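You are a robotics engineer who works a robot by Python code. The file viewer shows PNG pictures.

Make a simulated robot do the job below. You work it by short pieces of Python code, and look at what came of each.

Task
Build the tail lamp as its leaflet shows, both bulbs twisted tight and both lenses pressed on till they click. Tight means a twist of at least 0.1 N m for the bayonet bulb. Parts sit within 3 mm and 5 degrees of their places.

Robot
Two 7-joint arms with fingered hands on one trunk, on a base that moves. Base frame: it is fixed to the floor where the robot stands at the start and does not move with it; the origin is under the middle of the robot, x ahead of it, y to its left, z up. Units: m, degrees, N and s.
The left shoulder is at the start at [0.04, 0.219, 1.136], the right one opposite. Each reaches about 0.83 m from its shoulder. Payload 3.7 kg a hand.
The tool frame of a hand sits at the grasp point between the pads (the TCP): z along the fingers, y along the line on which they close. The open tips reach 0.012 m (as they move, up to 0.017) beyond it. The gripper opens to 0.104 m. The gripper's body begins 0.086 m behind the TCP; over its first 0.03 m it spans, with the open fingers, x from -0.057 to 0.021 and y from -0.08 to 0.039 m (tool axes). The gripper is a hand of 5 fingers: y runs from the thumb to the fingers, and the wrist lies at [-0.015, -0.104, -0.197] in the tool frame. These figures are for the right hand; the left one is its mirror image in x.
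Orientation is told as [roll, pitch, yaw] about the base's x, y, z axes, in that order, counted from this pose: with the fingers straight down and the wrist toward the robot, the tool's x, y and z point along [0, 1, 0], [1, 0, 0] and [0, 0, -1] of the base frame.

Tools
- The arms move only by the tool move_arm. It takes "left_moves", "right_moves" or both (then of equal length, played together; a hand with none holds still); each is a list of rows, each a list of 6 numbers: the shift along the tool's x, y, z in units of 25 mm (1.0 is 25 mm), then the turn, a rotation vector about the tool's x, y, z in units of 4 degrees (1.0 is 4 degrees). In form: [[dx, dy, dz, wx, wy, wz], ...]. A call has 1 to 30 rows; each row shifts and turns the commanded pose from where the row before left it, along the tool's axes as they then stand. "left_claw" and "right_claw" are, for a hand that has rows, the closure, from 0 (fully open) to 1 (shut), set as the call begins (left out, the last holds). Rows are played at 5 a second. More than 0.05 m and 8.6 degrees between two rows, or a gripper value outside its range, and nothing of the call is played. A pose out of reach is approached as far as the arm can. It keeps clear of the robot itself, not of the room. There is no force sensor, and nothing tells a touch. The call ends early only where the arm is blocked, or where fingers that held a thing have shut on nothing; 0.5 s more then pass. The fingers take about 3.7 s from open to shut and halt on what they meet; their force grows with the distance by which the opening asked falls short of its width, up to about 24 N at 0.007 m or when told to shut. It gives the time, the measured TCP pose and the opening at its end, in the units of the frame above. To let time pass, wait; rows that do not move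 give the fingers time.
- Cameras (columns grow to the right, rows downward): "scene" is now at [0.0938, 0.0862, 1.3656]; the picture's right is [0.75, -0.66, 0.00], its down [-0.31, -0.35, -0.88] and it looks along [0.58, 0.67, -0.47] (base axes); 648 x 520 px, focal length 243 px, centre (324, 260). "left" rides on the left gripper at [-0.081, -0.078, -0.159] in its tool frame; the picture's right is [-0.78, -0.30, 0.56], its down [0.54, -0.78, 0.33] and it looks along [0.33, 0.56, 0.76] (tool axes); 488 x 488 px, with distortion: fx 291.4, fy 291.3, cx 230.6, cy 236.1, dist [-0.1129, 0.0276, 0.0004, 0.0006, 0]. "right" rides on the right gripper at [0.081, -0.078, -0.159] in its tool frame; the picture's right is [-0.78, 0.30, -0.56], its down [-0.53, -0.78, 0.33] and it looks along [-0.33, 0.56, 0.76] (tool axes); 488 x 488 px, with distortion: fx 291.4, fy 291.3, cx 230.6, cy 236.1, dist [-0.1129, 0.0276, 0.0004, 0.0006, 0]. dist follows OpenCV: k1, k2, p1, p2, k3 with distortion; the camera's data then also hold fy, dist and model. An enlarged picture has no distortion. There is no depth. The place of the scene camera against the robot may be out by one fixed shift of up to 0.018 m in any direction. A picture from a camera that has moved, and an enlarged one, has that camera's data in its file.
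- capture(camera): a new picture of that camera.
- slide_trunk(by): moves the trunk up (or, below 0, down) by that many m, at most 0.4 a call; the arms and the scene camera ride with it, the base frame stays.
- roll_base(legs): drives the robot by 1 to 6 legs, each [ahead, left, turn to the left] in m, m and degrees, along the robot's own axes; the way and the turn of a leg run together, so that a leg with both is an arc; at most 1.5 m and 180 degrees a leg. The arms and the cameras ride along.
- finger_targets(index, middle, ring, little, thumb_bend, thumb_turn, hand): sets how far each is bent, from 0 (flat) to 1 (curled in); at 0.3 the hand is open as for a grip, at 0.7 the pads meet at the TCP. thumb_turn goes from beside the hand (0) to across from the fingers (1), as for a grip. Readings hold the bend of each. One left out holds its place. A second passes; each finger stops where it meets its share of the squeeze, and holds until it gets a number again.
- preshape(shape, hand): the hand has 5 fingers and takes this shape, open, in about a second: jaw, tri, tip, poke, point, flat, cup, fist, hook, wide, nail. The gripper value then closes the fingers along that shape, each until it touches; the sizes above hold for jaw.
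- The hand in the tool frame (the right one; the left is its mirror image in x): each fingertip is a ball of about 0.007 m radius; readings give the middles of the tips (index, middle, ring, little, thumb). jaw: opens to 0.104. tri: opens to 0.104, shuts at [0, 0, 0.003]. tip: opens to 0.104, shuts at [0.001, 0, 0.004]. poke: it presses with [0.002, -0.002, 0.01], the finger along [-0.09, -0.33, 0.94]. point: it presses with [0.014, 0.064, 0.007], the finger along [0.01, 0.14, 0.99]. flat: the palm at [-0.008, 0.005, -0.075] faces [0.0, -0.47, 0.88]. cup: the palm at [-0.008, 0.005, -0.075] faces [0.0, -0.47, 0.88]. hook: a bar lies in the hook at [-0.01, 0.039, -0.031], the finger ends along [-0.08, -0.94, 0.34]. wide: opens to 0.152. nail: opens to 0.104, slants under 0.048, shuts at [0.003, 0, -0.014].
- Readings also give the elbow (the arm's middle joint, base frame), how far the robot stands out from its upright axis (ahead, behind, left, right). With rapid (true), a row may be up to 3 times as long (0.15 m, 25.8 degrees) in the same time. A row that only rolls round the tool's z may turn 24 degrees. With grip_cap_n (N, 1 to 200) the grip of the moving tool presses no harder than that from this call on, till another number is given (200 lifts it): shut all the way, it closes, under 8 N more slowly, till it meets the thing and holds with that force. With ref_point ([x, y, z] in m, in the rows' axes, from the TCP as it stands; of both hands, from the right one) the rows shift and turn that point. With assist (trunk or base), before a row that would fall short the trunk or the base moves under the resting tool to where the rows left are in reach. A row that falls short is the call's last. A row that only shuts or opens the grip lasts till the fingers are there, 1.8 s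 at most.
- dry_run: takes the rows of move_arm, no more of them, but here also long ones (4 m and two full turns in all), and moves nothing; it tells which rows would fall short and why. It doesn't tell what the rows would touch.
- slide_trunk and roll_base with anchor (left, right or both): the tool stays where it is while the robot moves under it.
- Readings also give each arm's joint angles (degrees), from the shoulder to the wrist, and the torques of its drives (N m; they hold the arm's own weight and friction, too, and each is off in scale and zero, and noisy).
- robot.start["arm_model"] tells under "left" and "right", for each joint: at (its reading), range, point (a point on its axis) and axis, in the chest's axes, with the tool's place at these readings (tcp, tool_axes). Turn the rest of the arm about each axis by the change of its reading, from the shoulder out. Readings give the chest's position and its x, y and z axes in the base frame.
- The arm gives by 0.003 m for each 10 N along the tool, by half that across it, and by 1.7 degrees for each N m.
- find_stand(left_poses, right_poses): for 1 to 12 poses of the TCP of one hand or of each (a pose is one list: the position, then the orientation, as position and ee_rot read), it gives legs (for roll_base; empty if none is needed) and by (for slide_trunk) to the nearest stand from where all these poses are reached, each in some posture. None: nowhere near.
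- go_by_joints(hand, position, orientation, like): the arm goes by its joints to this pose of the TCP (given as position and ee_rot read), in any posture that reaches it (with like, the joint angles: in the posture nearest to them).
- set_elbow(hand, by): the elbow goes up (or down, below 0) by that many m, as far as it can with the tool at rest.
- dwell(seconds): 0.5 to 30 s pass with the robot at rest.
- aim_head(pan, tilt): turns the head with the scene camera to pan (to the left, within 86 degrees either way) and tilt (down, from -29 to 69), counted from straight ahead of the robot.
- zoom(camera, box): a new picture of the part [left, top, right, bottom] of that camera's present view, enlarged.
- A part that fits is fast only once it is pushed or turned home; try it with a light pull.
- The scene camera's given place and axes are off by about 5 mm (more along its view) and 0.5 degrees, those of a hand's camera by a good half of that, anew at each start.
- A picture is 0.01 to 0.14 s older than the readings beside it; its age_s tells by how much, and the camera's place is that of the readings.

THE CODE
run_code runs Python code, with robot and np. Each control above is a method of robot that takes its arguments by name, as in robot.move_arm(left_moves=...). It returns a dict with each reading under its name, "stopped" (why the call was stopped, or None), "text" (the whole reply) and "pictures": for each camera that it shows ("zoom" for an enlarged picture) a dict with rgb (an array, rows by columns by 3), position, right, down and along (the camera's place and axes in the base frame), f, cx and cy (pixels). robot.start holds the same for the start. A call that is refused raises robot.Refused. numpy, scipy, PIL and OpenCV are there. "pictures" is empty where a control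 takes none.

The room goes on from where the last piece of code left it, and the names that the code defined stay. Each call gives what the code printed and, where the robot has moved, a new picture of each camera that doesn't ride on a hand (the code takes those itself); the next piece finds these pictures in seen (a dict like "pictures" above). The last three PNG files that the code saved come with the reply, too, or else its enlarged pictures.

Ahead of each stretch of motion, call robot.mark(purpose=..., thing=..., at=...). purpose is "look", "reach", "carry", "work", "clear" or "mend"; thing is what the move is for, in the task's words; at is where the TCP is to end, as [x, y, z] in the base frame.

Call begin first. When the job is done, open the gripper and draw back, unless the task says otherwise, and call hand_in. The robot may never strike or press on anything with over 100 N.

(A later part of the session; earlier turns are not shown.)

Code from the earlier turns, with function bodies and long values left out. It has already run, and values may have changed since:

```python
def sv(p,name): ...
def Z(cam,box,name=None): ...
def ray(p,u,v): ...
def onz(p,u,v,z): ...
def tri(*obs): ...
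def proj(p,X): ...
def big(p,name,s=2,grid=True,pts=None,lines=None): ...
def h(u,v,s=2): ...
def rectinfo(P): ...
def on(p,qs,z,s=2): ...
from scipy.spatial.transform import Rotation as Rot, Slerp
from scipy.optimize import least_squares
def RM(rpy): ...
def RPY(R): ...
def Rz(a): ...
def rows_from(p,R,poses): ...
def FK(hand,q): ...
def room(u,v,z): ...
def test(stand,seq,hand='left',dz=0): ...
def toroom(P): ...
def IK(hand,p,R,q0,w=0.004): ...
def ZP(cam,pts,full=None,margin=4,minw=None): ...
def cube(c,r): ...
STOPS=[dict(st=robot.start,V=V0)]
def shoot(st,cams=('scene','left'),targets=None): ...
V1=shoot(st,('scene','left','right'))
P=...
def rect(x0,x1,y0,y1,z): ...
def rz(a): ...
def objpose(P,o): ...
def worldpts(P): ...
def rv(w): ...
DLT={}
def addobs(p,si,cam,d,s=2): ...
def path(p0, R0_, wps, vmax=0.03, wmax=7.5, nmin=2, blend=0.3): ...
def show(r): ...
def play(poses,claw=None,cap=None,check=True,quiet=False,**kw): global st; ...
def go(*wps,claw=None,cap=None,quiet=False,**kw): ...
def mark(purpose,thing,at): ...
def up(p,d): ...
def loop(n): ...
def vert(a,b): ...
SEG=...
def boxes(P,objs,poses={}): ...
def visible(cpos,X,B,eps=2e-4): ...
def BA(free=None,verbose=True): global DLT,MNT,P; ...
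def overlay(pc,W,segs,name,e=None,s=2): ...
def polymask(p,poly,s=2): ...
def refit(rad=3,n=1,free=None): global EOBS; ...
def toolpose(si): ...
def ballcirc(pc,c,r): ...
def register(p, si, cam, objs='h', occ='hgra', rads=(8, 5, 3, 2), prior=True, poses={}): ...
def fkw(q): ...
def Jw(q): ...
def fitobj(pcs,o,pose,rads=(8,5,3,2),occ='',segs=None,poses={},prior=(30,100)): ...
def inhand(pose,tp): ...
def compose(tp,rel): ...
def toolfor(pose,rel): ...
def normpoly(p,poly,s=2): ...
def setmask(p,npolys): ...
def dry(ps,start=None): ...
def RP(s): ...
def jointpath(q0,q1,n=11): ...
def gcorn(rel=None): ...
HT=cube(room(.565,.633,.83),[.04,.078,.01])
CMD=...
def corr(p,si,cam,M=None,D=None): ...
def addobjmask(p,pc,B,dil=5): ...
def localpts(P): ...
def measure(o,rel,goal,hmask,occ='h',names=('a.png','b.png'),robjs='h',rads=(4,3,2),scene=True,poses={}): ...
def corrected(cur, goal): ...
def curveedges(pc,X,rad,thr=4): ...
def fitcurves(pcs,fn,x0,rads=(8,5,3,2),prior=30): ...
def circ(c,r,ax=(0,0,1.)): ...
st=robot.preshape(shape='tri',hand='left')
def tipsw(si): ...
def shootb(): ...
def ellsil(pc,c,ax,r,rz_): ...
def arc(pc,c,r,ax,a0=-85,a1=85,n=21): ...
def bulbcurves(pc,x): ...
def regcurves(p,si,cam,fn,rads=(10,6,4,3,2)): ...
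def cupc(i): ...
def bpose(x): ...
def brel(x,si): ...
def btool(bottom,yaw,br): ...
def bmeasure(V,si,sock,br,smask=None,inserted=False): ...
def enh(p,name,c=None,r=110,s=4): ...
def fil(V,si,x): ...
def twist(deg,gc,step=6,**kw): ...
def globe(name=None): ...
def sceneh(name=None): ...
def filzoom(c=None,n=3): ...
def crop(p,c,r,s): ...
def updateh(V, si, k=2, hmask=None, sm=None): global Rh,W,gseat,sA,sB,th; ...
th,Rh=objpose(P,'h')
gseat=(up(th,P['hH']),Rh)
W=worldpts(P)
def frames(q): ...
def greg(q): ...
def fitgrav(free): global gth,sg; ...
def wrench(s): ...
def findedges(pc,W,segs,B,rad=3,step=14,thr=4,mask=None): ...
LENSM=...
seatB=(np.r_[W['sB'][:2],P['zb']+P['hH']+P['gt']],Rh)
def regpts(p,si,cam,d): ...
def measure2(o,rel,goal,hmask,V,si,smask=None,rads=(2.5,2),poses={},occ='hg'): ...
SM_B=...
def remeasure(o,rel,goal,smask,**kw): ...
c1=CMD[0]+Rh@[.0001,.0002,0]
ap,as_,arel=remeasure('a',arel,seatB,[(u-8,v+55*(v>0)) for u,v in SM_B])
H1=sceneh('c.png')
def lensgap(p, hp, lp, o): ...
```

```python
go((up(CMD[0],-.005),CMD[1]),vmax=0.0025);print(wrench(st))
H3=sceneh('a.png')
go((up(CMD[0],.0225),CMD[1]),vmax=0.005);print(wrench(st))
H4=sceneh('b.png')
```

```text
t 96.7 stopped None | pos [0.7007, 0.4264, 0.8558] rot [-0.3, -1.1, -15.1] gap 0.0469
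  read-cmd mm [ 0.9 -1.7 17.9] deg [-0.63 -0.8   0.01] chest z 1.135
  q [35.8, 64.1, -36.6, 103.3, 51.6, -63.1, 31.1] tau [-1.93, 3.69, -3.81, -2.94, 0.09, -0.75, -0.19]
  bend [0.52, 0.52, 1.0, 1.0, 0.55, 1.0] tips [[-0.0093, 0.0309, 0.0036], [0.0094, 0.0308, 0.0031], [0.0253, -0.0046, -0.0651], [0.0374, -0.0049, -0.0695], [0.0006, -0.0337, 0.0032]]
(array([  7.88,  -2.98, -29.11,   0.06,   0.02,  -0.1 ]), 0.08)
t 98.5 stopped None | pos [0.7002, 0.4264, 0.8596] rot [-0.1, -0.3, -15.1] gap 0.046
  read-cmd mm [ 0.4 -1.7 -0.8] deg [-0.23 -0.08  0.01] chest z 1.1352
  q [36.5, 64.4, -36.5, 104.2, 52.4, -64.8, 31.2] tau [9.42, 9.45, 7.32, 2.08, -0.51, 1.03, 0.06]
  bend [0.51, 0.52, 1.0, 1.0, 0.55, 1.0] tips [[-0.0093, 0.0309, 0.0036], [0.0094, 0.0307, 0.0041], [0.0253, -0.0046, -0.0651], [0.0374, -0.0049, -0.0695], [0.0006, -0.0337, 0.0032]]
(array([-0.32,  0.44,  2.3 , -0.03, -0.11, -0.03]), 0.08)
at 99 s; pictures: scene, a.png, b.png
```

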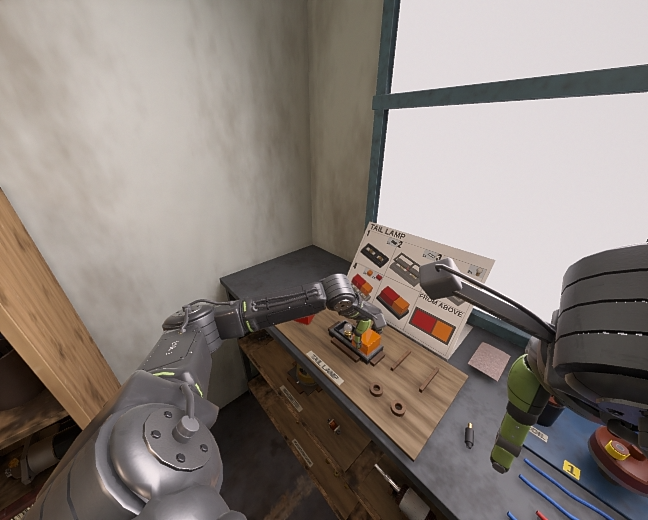

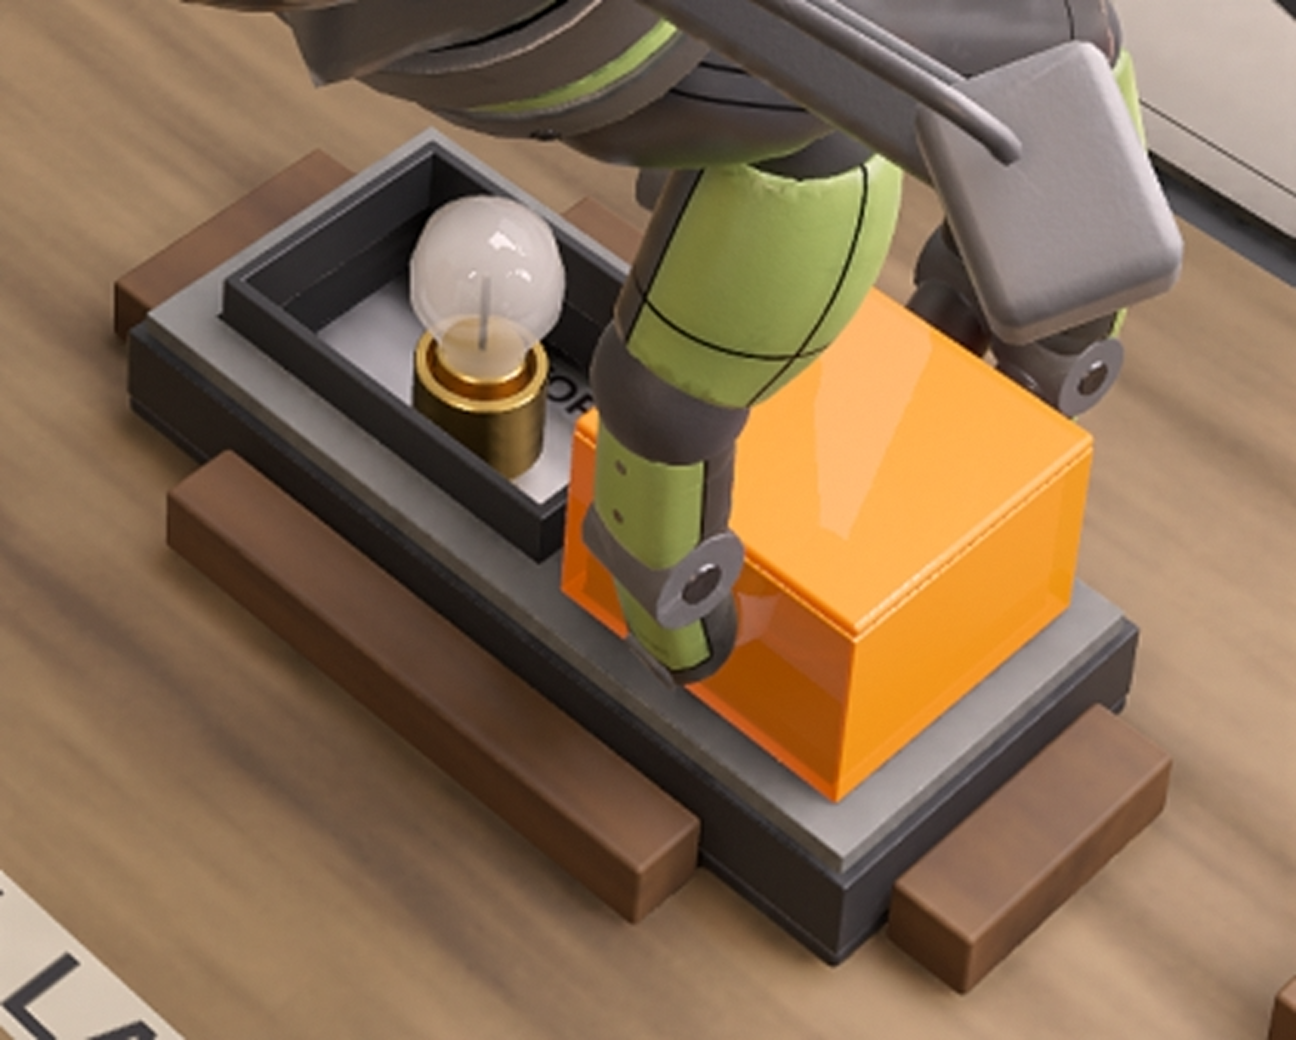

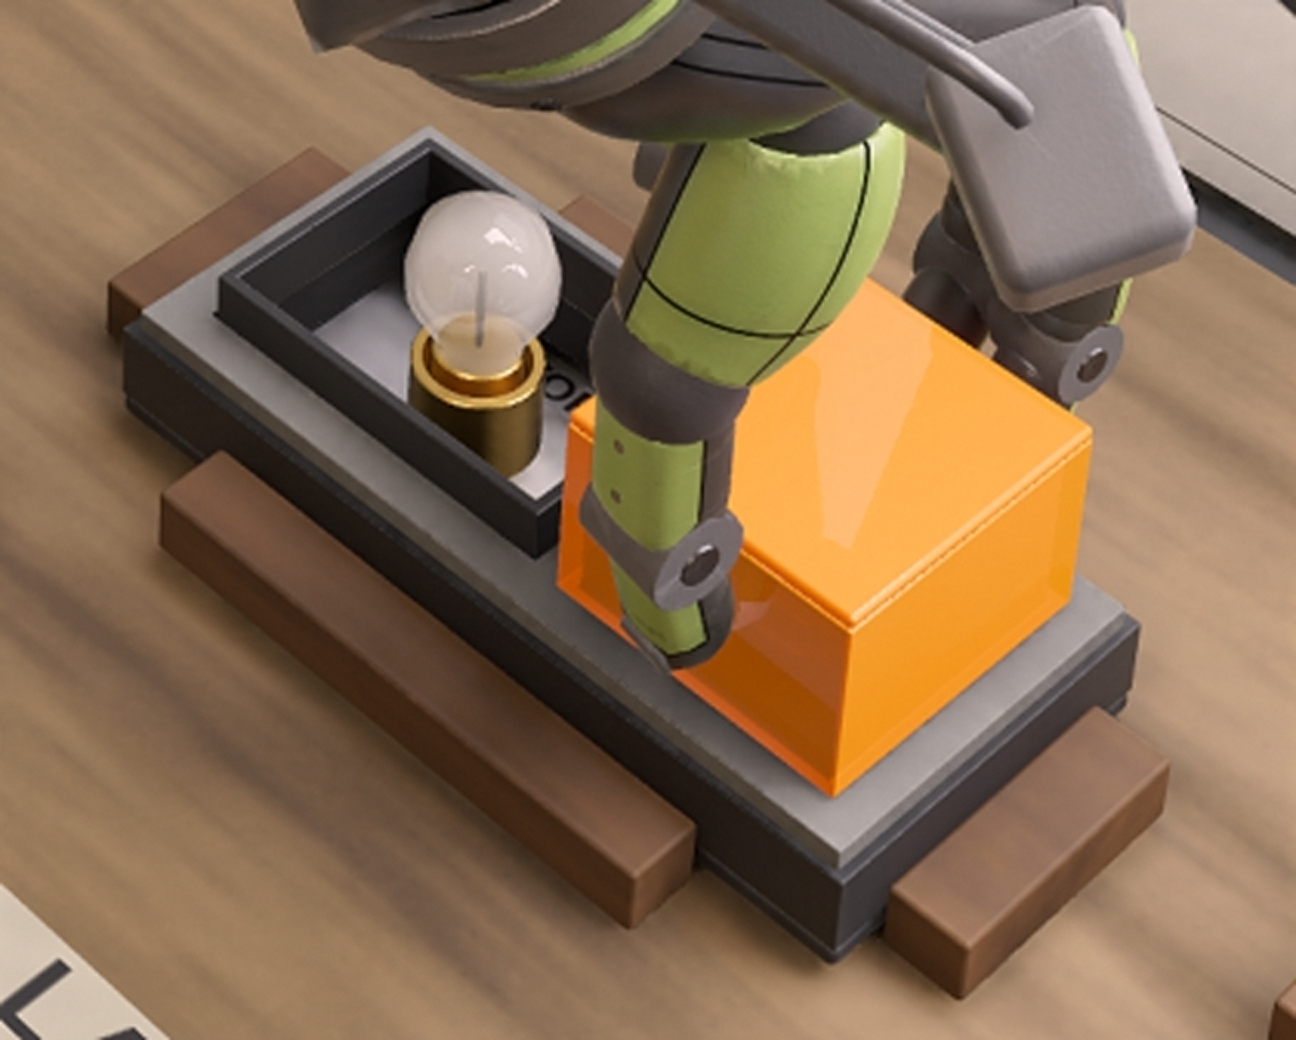

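```python
tr,Rr=objpose(P,'r');Rpr=RM([0,0,P['ra']]);prd=np.r_[tr[:2],.836]
seatA=(np.r_[W['sA'][:2],P['zb']+P['hH']+P['gt']],Rh)
d=dry([(up(CMD[0],.035),CMD[1]),(up(prd,.06),Rpr),(prd,Rpr),(up(prd,.066),Rpr),(up(seatA[0],.073),RM([0,0,-15])),(up(seatA[0],.01),RM([0,0,-15]))]);print(d)
assert d.startswith('every')
go((up(CMD[0],-.0025),CMD[1]),vmax=0.003,quiet=True)
mark('clear','amber lens',up(CMD[0],.035))
play([(CMD[0],CMD[1])],claw=0.28)
mark('reach','red lens',prd)
go((up(CMD[0],.04),RM([0,0,-13])),(up(prd,.058),RM([0,0,P['ra']-2])),(up(prd,.025),Rpr),vmax=0.018,wmax=8.3,blend=.45)
V=shoot(st,targets=[cube(up(tr,.025),[.05,.05,.025]),np.r_[HT,up(HT,.03)]]);si=len(STOPS)-1
segs,E=register(V['left'][1],si,'left','r',occ='r');print(toolpose(si)[0]-CMD[0])
overlay(corr(V['left'][1],si,'left'),worldpts(P),segs,'a.png',E[0][1:]);big(V['scene'][2],'c.png')
```

```text
every row is in reach
t 100.5 stopped None | pos [0.7005, 0.4268, 0.8584] rot [0.0, -0.3, -15.4] gap 0.0744
  read-cmd mm [ 0.7 -1.3  0.5] deg [-0.13 -0.11 -0.29] chest z 1.1352
  q [36.3, 64.3, -36.5, 104.0, 52.3, -64.4, 31.0] tau [9.15, 8.98, 6.42, 1.38, -0.35, 0.73, 0.05]
  bend [0.41, 0.41, 0.96, 0.97, 0.42, 0.99] tips [[-0.0089, 0.0452, 0.0042], [0.009, 0.0443, 0.0044], [0.025, -0.0081, -0.0576], [0.0375, -0.0067, -0.0631], [-0.0005, -0.0455, 0.0025]]
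t 104.9 stopped None | pos [0.7289, 0.6591, 0.8597] rot [0.2, 0.3, 101.1] gap 0.0742
  read-cmd mm [ 3.  -1.  -1.3] deg [-0.33  0.14 -0.45] chest z 1.1355
  q [53.8, 50.1, -34.4, 59.4, 20.9, -110.4, 102.0] tau [11.35, 8.14, 3.59, 2.54, -0.69, 0.02, 0.1]
  bend [0.41, 0.41, 0.95, 0.96, 0.42, 0.99] tips [[-0.0089, 0.0452, 0.0042], [0.01, 0.0448, 0.0038], [0.025, -0.0077, -0.0555], [0.0362, -0.0093, -0.0618], [-0.0005, -0.0455, 0.0025]]
reg (35, 'left') [-1.6 -0.6  0.2  0.1  0.3 -0.5] n 56 med 0.17
[ 0.0014 -0.0015 -0.0011]
at 105 s; pictures: scene, a.png, c.png
```

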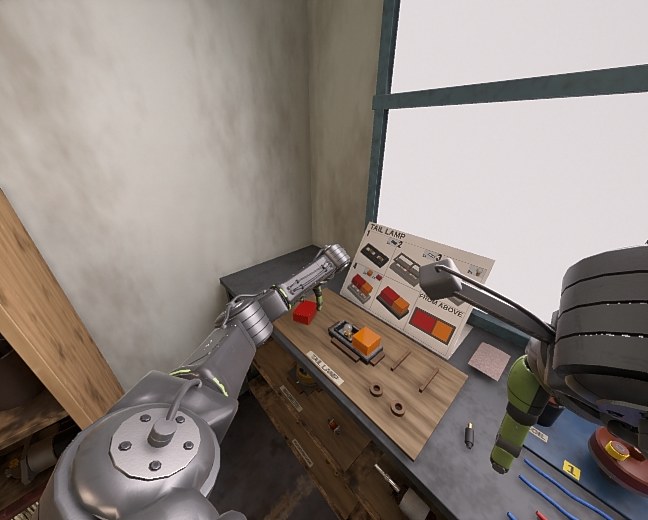

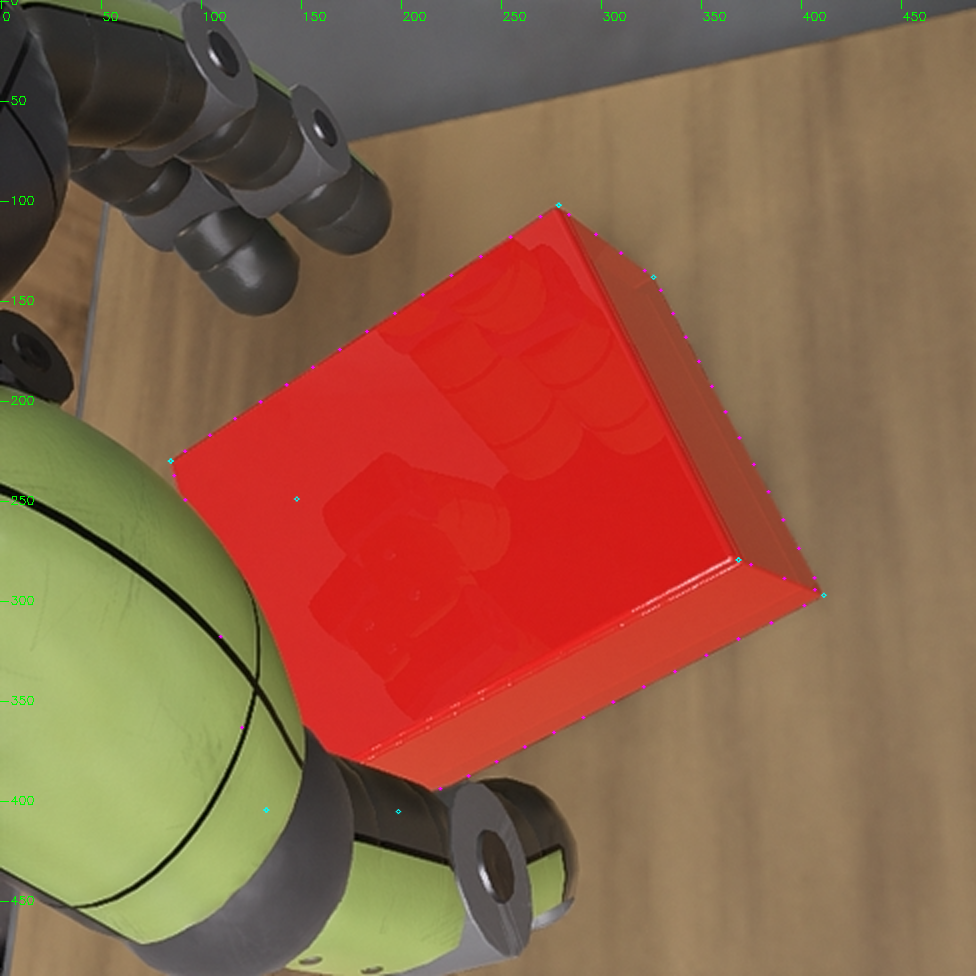

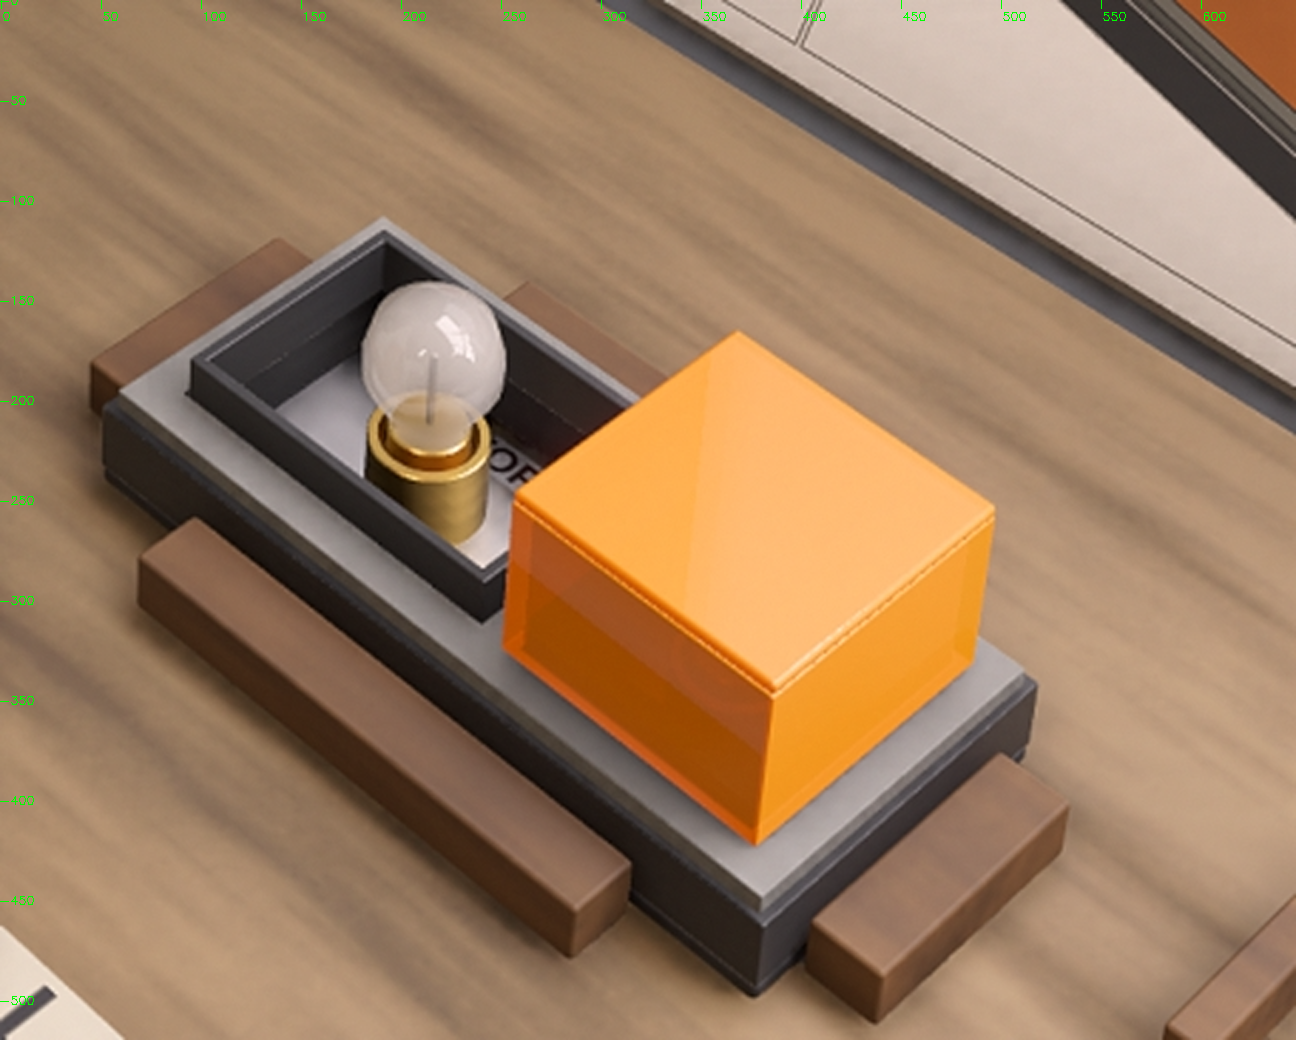

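```python
s1=corr(V1['scene'][1],1,'scene')
WB=np.array(on(s1,[(379,319),(421,287),(708,588),(749,548),(885,594),(936,634),(1078,505),(1028,467),(342,173),(484,76)],P['zb']+.011))
def housing_from_scene(p,si,wb,hp):
    global th,Rh,gseat,W,seatA,seatB
    uv=np.array([h(*v) for v in wb]);key=(si,'scene')
    s=least_squares(lambda x:np.r_[x/2,((proj(corr(p,*key,None,{key:x*1e-3}),WB)-uv)/.6).ravel()],np.zeros(6));DLT[key]=s.x*1e-3;print(np.round(s.x,1),np.std(s.fun[6:])*.6)
    pc=corr(p,*key);uv=np.array([h(*v) for v in hp.values()])
    def f(y):
        Wd=worldpts({**P,'hx':y[0]*1e-3,'hy':y[1]*1e-3,'ha':y[2]});return (proj(pc,[Wd[k] for k in hp])-uv).ravel()
    s=least_squares(f,[P['hx']*1e3,P['hy']*1e3,P['ha']]);print('was',P['hx'],P['hy'],P['ha'],'now',s.x,np.std(s.fun))
    P['hx'],P['hy'],P['ha']=s.x[0]*1e-3,s.x[1]*1e-3,s.x[2]
    th,Rh=objpose(P,'h');gseat=(up(th,P['hH']),Rh);W=worldpts(P);z=P['zb']+P['hH']+P['gt'];seatA=(np.r_[W['sA'][:2],z],Rh);seatB=(np.r_[W['sB'][:2],z],Rh)
housing_from_scene(V['scene'][2],si,[(139,562),(196,517),(573,912),(631,864),(809,923),(880,977),(1069,805),(1001,754),(91,366),(279,238)],dict(H_nl=(104,409),H_nr=(761,922),H_fr=(1037,681),A_nl=(193,361),A_fl=(385,230),A_nr=(487,583)))
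lensgap(V['scene'][2],dict(H_nl=(104,409),H_nr=(761,922),H_fr=(1037,681),A_nl=(193,361),A_fl=(385,230),A_nr=(487,583)),dict(Mb_nr=(757,846),Mb_nl=(503,650),Mb_fr=(974,662),M_fl=(739,330)),'a')
pr2=prd+[-.0012,.0018,.001];Rpr2=RM([0,0,P['ra']+.4])
go((pr2,Rpr2),vmax=0.01,quiet=True)
play([(pr2,Rpr2)],claw=1.0,cap=24)
assert 0.043<st['left_finger_gap']<0.058
mark('carry','red lens',up(seatA[0],.026))
go((up(pr2,.03),Rpr2),(up(pr2,.068)+[0,-.015,0],RM([0,0,88])),vmax=0.018)
rrel=(np.array([.0005,-.0008,.0262]),inhand((tr,Rr),(prd,Rpr))[1])
V=shoot(st,targets=[cube(CMD[0]+[0,0,-.008],[.048,.045,.022])]);si=len(STOPS)-1
pc=corr(setmask(V['left'][1],LENSM),si,'left')
rp,Wr,E=fitobj([pc],'r',compose(toolpose(si),rrel),rads=(8,5,3,2),prior=(3,20));overlay(pc,Wr,SEG['r'],'a.png',E[0][1:])
rrel=inhand(rp,toolpose(si));print(rrel)
```

```text
[ 0.6 -1.  -0.7  1.5 -0.7 -0.1] 0.7011565314669986
was 0.7086541910979678 0.46701099954537667 -15.15 now [709.9581 466.2304 -14.3977] 1.0628112514602137
rms 0.6 gap mm {'Mb_nr': 0.27, 'Mb_nl': 0.53, 'Mb_fr': 0.09, 'M_fl': 0.9}
t 107.7 stopped None | pos [0.7256, 0.6603, 0.8336] rot [0.3, 0.3, 101.6] gap 0.0471
  read-cmd mm [ 0.9 -1.6 -3.4] deg [-0.35  0.23 -0.35] chest z 1.1355
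  q [51.9, 49.0, -34.1, 57.2, 20.5, -107.5, 103.2] tau [11.45, 8.15, 3.36, 2.12, -0.61, -0.06, 0.03]
  bend [0.51, 0.51, 0.99, 1.0, 0.55, 1.0] tips [[-0.0081, 0.0324, 0.0042], [0.0085, 0.032, 0.004], [0.025, -0.0075, -0.0612], [0.0357, -0.0068, -0.0665], [-0.0001, -0.0337, 0.0034]]
t 109.3 stopped None | pos [0.7253, 0.6455, 0.9031] rot [0.2, 0.1, 87.6] gap 0.0456
  read-cmd mm [ 0.6 -1.4 -1.9] deg [-0.09  0.2  -0.4 ] chest z 1.1352
  q [53.7, 55.5, -34.9, 71.9, 24.7, -111.5, 93.3] tau [11.42, 7.99, 4.41, 1.52, -0.62, 0.16, 0.04]
  bend [0.51, 0.51, 1.0, 1.0, 0.55, 1.0] tips [[-0.0092, 0.0328, 0.0038], [0.0079, 0.0321, 0.0039], [0.0245, -0.005, -0.0651], [0.0371, -0.0057, -0.0705], [-0.0001, -0.0337, 0.0034]]
fit r [0.7243 0.6449 0.8772] [ 0.4  -0.03 87.21] n 45 med 0.11
(array([ 0.0008, -0.0006,  0.0259]), array([[-0.0068,  1.    , -0.0035],
       [ 1.    ,  0.0067, -0.0024],
       [-0.0023, -0.0036, -1.    ]]))
at 109 s; pictures: scene, a.png
```

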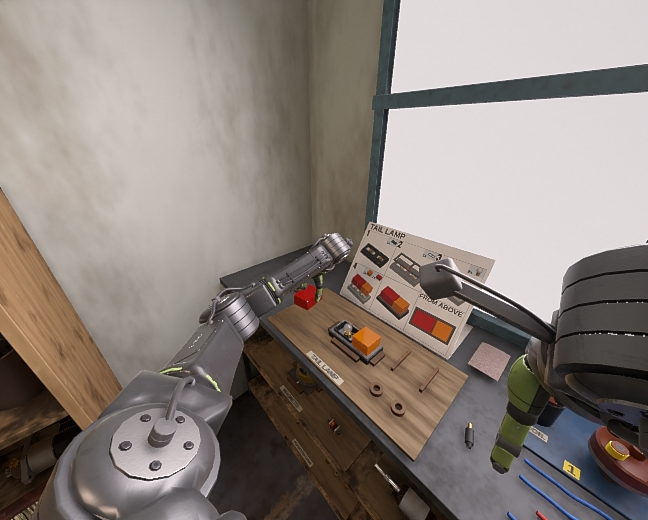

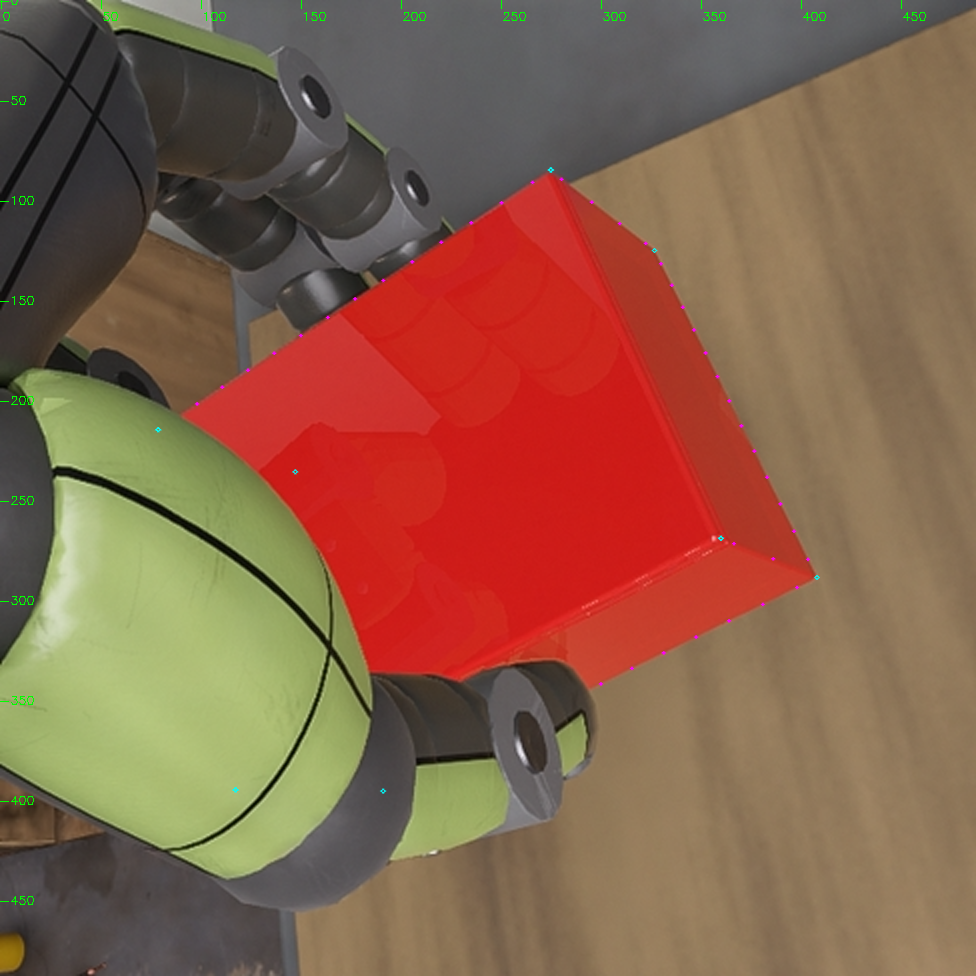

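```python
o=np.array([0,.0006,0])
hv=toolfor((up(seatA[0],.0125)+o,Rh),rrel);hi=toolfor((up(seatA[0],.05)+o,Rh),rrel);print(hv[0],RPY(hv[1]))
assert np.abs(RPY(hv[1])-[0,0,-15]).max()<3
go(hi,hv,vmax=0.012,wmax=8,blend=.3)
X=np.array(list(localpts(P)['r'].values()),float);t,R=compose(CMD,rrel);X=X@R.T+t
V=shoot(st,targets=[np.r_[X,HT]]);si=len(STOPS)-1;STOPS[si]['cmd']=[CMD[0].copy(),CMD[1].copy()]
big(V['left'][1],'a.png');big(V['scene'][1],'b.png')
```

```text
[0.7176 0.494  0.8695] [ -0.2033   0.1347 -14.0111]
t 113.4 stopped None | pos [0.7174, 0.4931, 0.8701] rot [-0.6, 0.4, -14.3] gap 0.0453
  read-cmd mm [-0.2 -0.9  0.6] deg [-0.32  0.35 -0.29] chest z 1.1359
  q [34.9, 69.4, -32.6, 95.9, 62.1, -60.6, 20.1] tau [8.61, 10.21, 6.51, 1.53, -0.26, 0.87, 0.1]
  bend [0.51, 0.51, 1.0, 1.0, 0.55, 1.0] tips [[-0.0092, 0.0328, 0.0038], [0.0079, 0.0321, 0.0039], [0.0243, -0.0043, -0.0657], [0.0371, -0.0057, -0.0705], [-0.0017, -0.0329, 0.0032]]
at 113 s; pictures: scene, a.png, b.png
```

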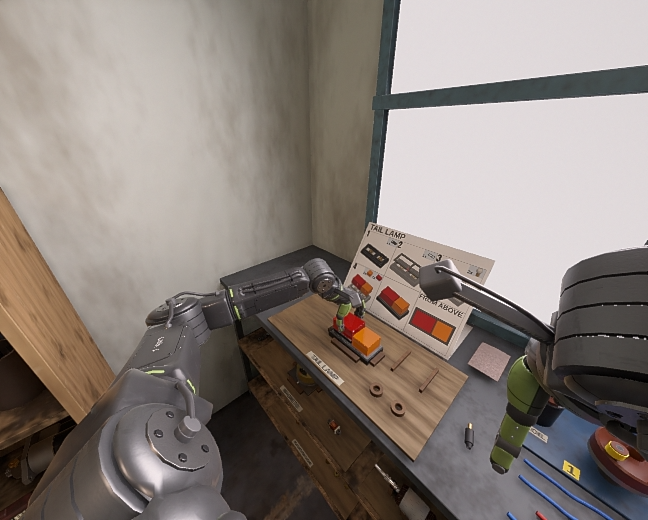

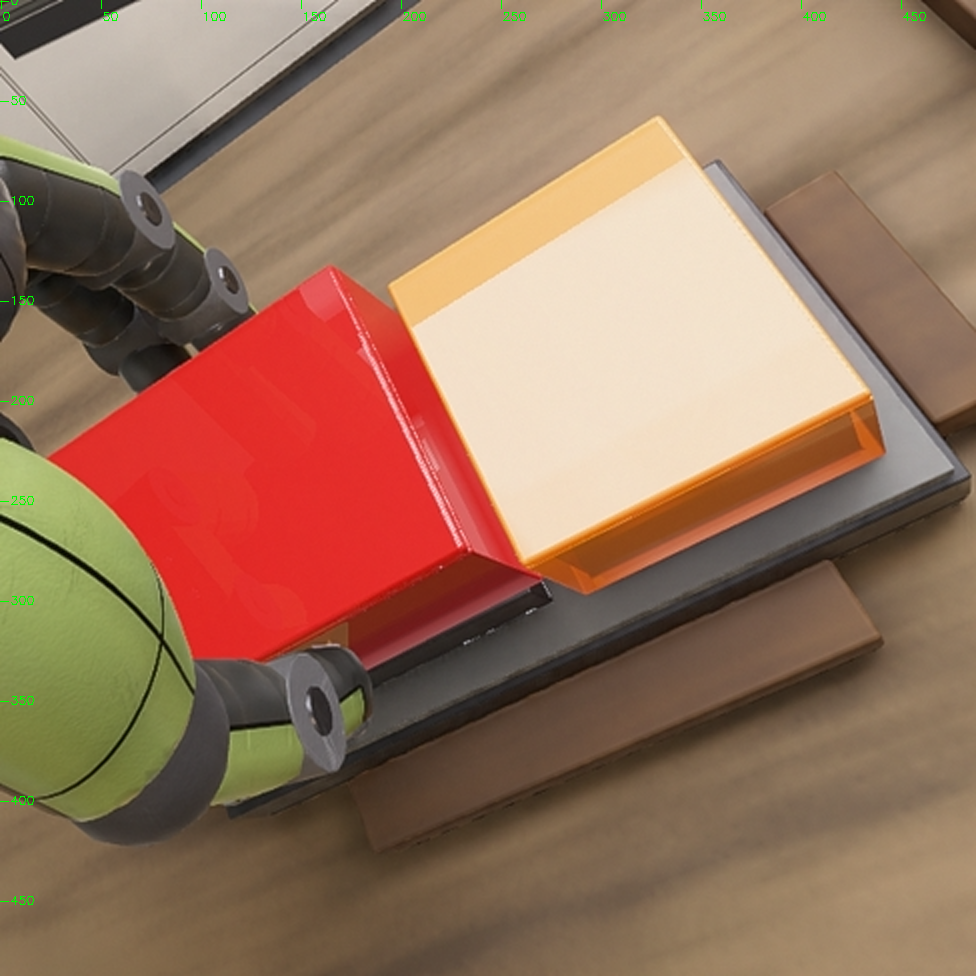

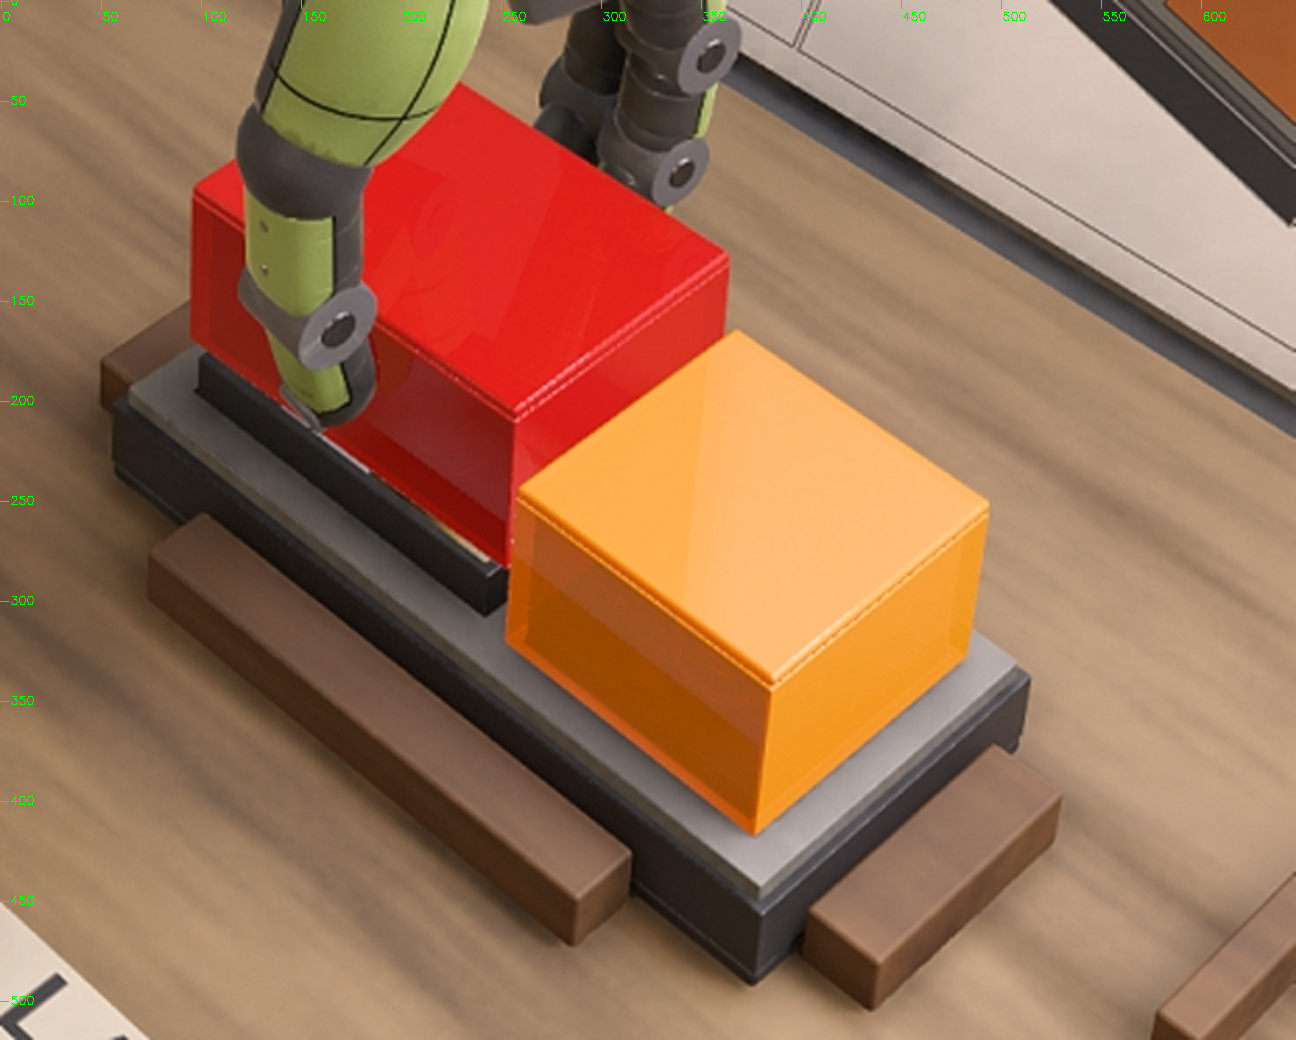

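```python
_op=objpose
def objpose(P,o):
    if o=='a':
        t,R=_op(P,'h');T=P['la']+P['g']+P['lb'];return t+R@[0,-T/2+P['lb']/2,P['hH']+P['gt']+.0004],R
    return _op(P,o)
regpts(V['left'][1],si,'left',dict(H_fr=(718,159),H_nr=(971,476),H_nl=(230,818),M_fr=(660,114),M_fl=(387,287),Mb_nr=(887,453),Mb_nl=(584,596)))
regpts(V['scene'][1],si,'scene',dict(H_nl=(114,406),H_nr=(760,911),H_fr=(1031,676),A_nl=(201,359),A_nr=(490,578),Mb_nr=(755,836),Mb_nl=(506,642),Mb_fr=(968,656),M_fl=(738,329)))
SEG['2']=vert('A','Ab')+SEG['a']
SM_A=[(280,0),(745,0),(745,90),(712,200),(670,215),(460,85),(380,170),(385,400),(330,440),(275,400),(232,290),(232,130)]
rp,rs,rrel=measure2('r',rrel,seatA,LENSM,V,si,SM_A,occ='hga')
```

```text
regpts (37, 'left') [ 2.4 -0.5 -0.8  0.1  0.4  3.9] rms px 0.78
regpts (37, 'scene') [-1.5 -2.   0.3  1.1 -2.4  1.3] rms px 0.83
fit r [0.7193 0.4945 0.8433] [ -1.58   2.38 -14.24] n 34 med 0.2
reg (37, 'left') [ 2.1 -0.4 -1.1 -1.4 -1.1  4.9] n 85 med 0.56
reg (37, 'scene') [ 1.8 -0.1 -2.2  0.4 -1.2  0.1] n 113 med 0.62
hand cam off goal (mm) [ 1.82  0.66 11.94] deg [-1.65  2.27  0.24]
rel [ 0.002  -0.0007  0.026 ] tool-cmd [ 1.87 -1.35 -0.48]
fit r [0.7186 0.493  0.8436] [ -1.18   2.42 -14.12] n 55 med 0.45
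both off goal (mm) [ 1.69 -0.93 12.5 ] deg [-1.19  2.41  0.3 ]
at 113 s; pictures: a.png, b.png
```

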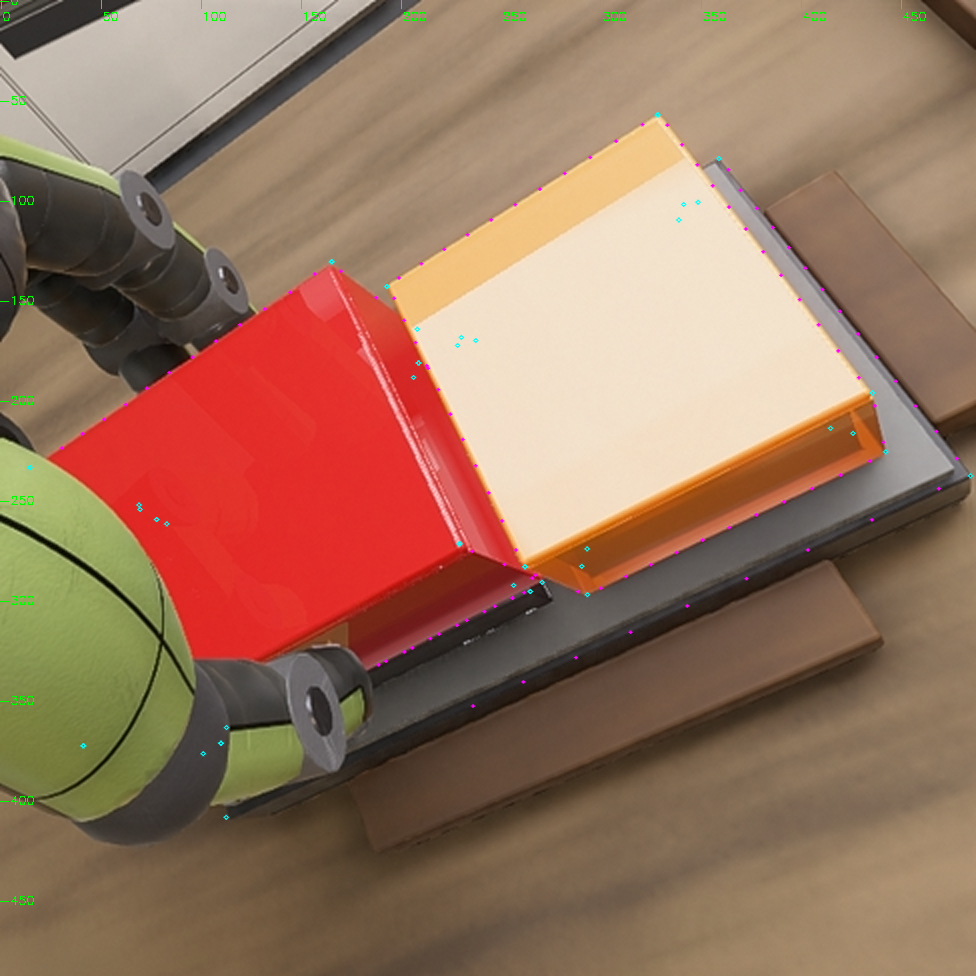

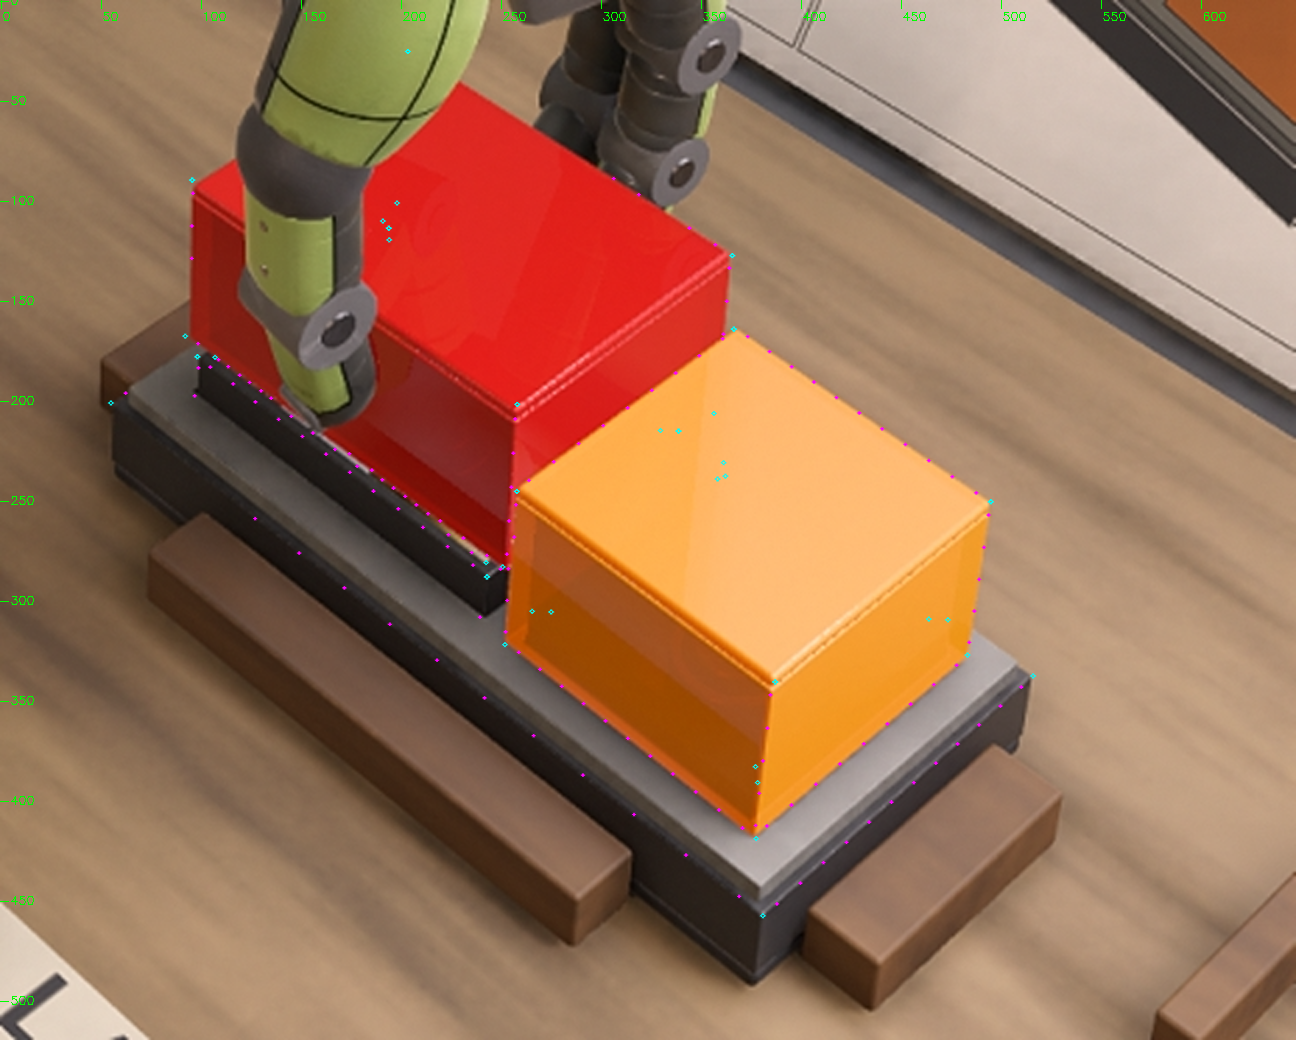

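```python
pc=corr(STOPS[36]['V']['left'][1],36,'left')
rrel0=(np.array([.0008,-.0006,.0259]),inhand((tr,Rr),(prd,Rpr))[1])
rp,_,_=fitobj([pc],'r',compose(toolpose(36),rrel0),rads=(5,3,2),prior=(3,20));rrel=inhand(rp,toolpose(36));print(rrel)
def measure2(o,rel,goal,hmask,V,si,smask=None,rads=(2.5,2),poses={},occ='hga'):
    p=setmask(V['left'][1],hmask);s0=V['scene'][1]
    if smask: s0['mask']=polymask(s0,smask)
    ps={'g':gseat,o:compose(toolpose(si),rel)}
    segs,E2=register(p,si,'left','c2',occ=occ+o,rads=rads,poses=ps);segs,E3=register(s0,si,'scene','c2',occ=occ+o,rads=rads,poses=ps)
    def rep(n,gp): print(n,'off goal (mm)',np.round((gp[0]-goal[0])@goal[1]*1e3,2),'deg',np.round(Rot.from_matrix(goal[1].T@gp[1]).as_rotvec(degrees=True),2))
    gp=compose(toolpose(si),rel);rep('hand cam',gp);print('tool-cmd',np.round((toolpose(si)[0]-CMD[0])*1e3,2))
    pcs=[corr(p,si,'left'),corr(s0,si,'scene')]
    gs,Ws,E=fitobj(pcs,o,gp,rads=(4,3,2),prior=(1,1.5),occ='a');rep('both',gs)
    for pc,e,e2,n in zip(pcs,E,(E2[0],E3[0]),'ab'): overlay(pc,{**worldpts(P),**Ws},segs+SEG[o],n+'.png',(0,0,np.r_[e[3],e2[3]]))
    return gp,gs,rel
regpts(V['left'][1],si,'left',dict(H_fr=(718,159),H_nr=(971,476),H_nl=(230,818),M_fr=(660,114),M_fl=(387,287),Mb_nr=(887,453),Mb_nl=(584,596)))
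regpts(V['scene'][1],si,'scene',dict(H_nl=(114,406),H_nr=(760,911),H_fr=(1031,676),A_nl=(201,359),A_nr=(490,578),Mb_nr=(755,836),Mb_nl=(506,642),Mb_fr=(968,656),M_fl=(738,329)))
gp=compose(toolpose(si),rrel);print('corners only',(gp[0]-seatA[0])@Rh*1e3)
sc_=corr(V['scene'][1],si,'scene');D=localpts(P)['r']
for k,uv in dict(Rb_nl=(191,338),Rb_nr=(506,570),R_fr=(730,254),R_nl=(193,186)).items():
    q=gp[0]+gp[1]@D[k];print(k,(onz(sc_,*h(*uv),q[2])-(seatA[0]+Rh@D[k]))@Rh*1e3)
rp,rs,rrel=measure2('r',rrel,seatA,LENSM,V,si,SM_A,rads=(2,1.5))
```

```text
fit r [0.7243 0.6449 0.8772] [ 0.4  -0.03 87.21] n 45 med 0.11
(array([ 0.0008, -0.0006,  0.0259]), array([[-0.0068,  1.    , -0.0035],
       [ 1.    ,  0.0067, -0.0023],
       [-0.0023, -0.0036, -1.    ]]))
regpts (37, 'left') [ 2.4 -0.5 -0.8  0.1  0.4  3.9] rms px 0.78
regpts (37, 'scene') [-1.5 -2.   0.3  1.1 -2.4  1.3] rms px 0.83
corners only [ 2.162  -0.436  12.2922]
Rb_nl [ 2.129  -0.983  12.1683]
Rb_nr [ 2.8516 -0.7388 12.6961]
R_fr [ 3.2555  0.5302 12.4149]
R_nl [ 2.3501 -0.2678 12.167 ]
reg (37, 'left') [ 2.1 -0.4 -1.1 -1.8 -1.6  5.1] n 83 med 0.68
reg (37, 'scene') [ 1.8  0.  -2.4  0.4 -1.4 -0.1] n 108 med 0.73
hand cam off goal (mm) [ 1.91 -0.47 11.98] deg [-0.48  0.15  0.01]
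tool-cmd [ 1.85 -1.33 -0.52]
fit r [0.7187 0.4922 0.844 ] [ -0.57   0.11 -14.32] n 59 med 0.57
both off goal (mm) [ 2.03 -1.6  12.96] deg [-0.57  0.11  0.08]
at 113 s; pictures: a.png, b.png
```

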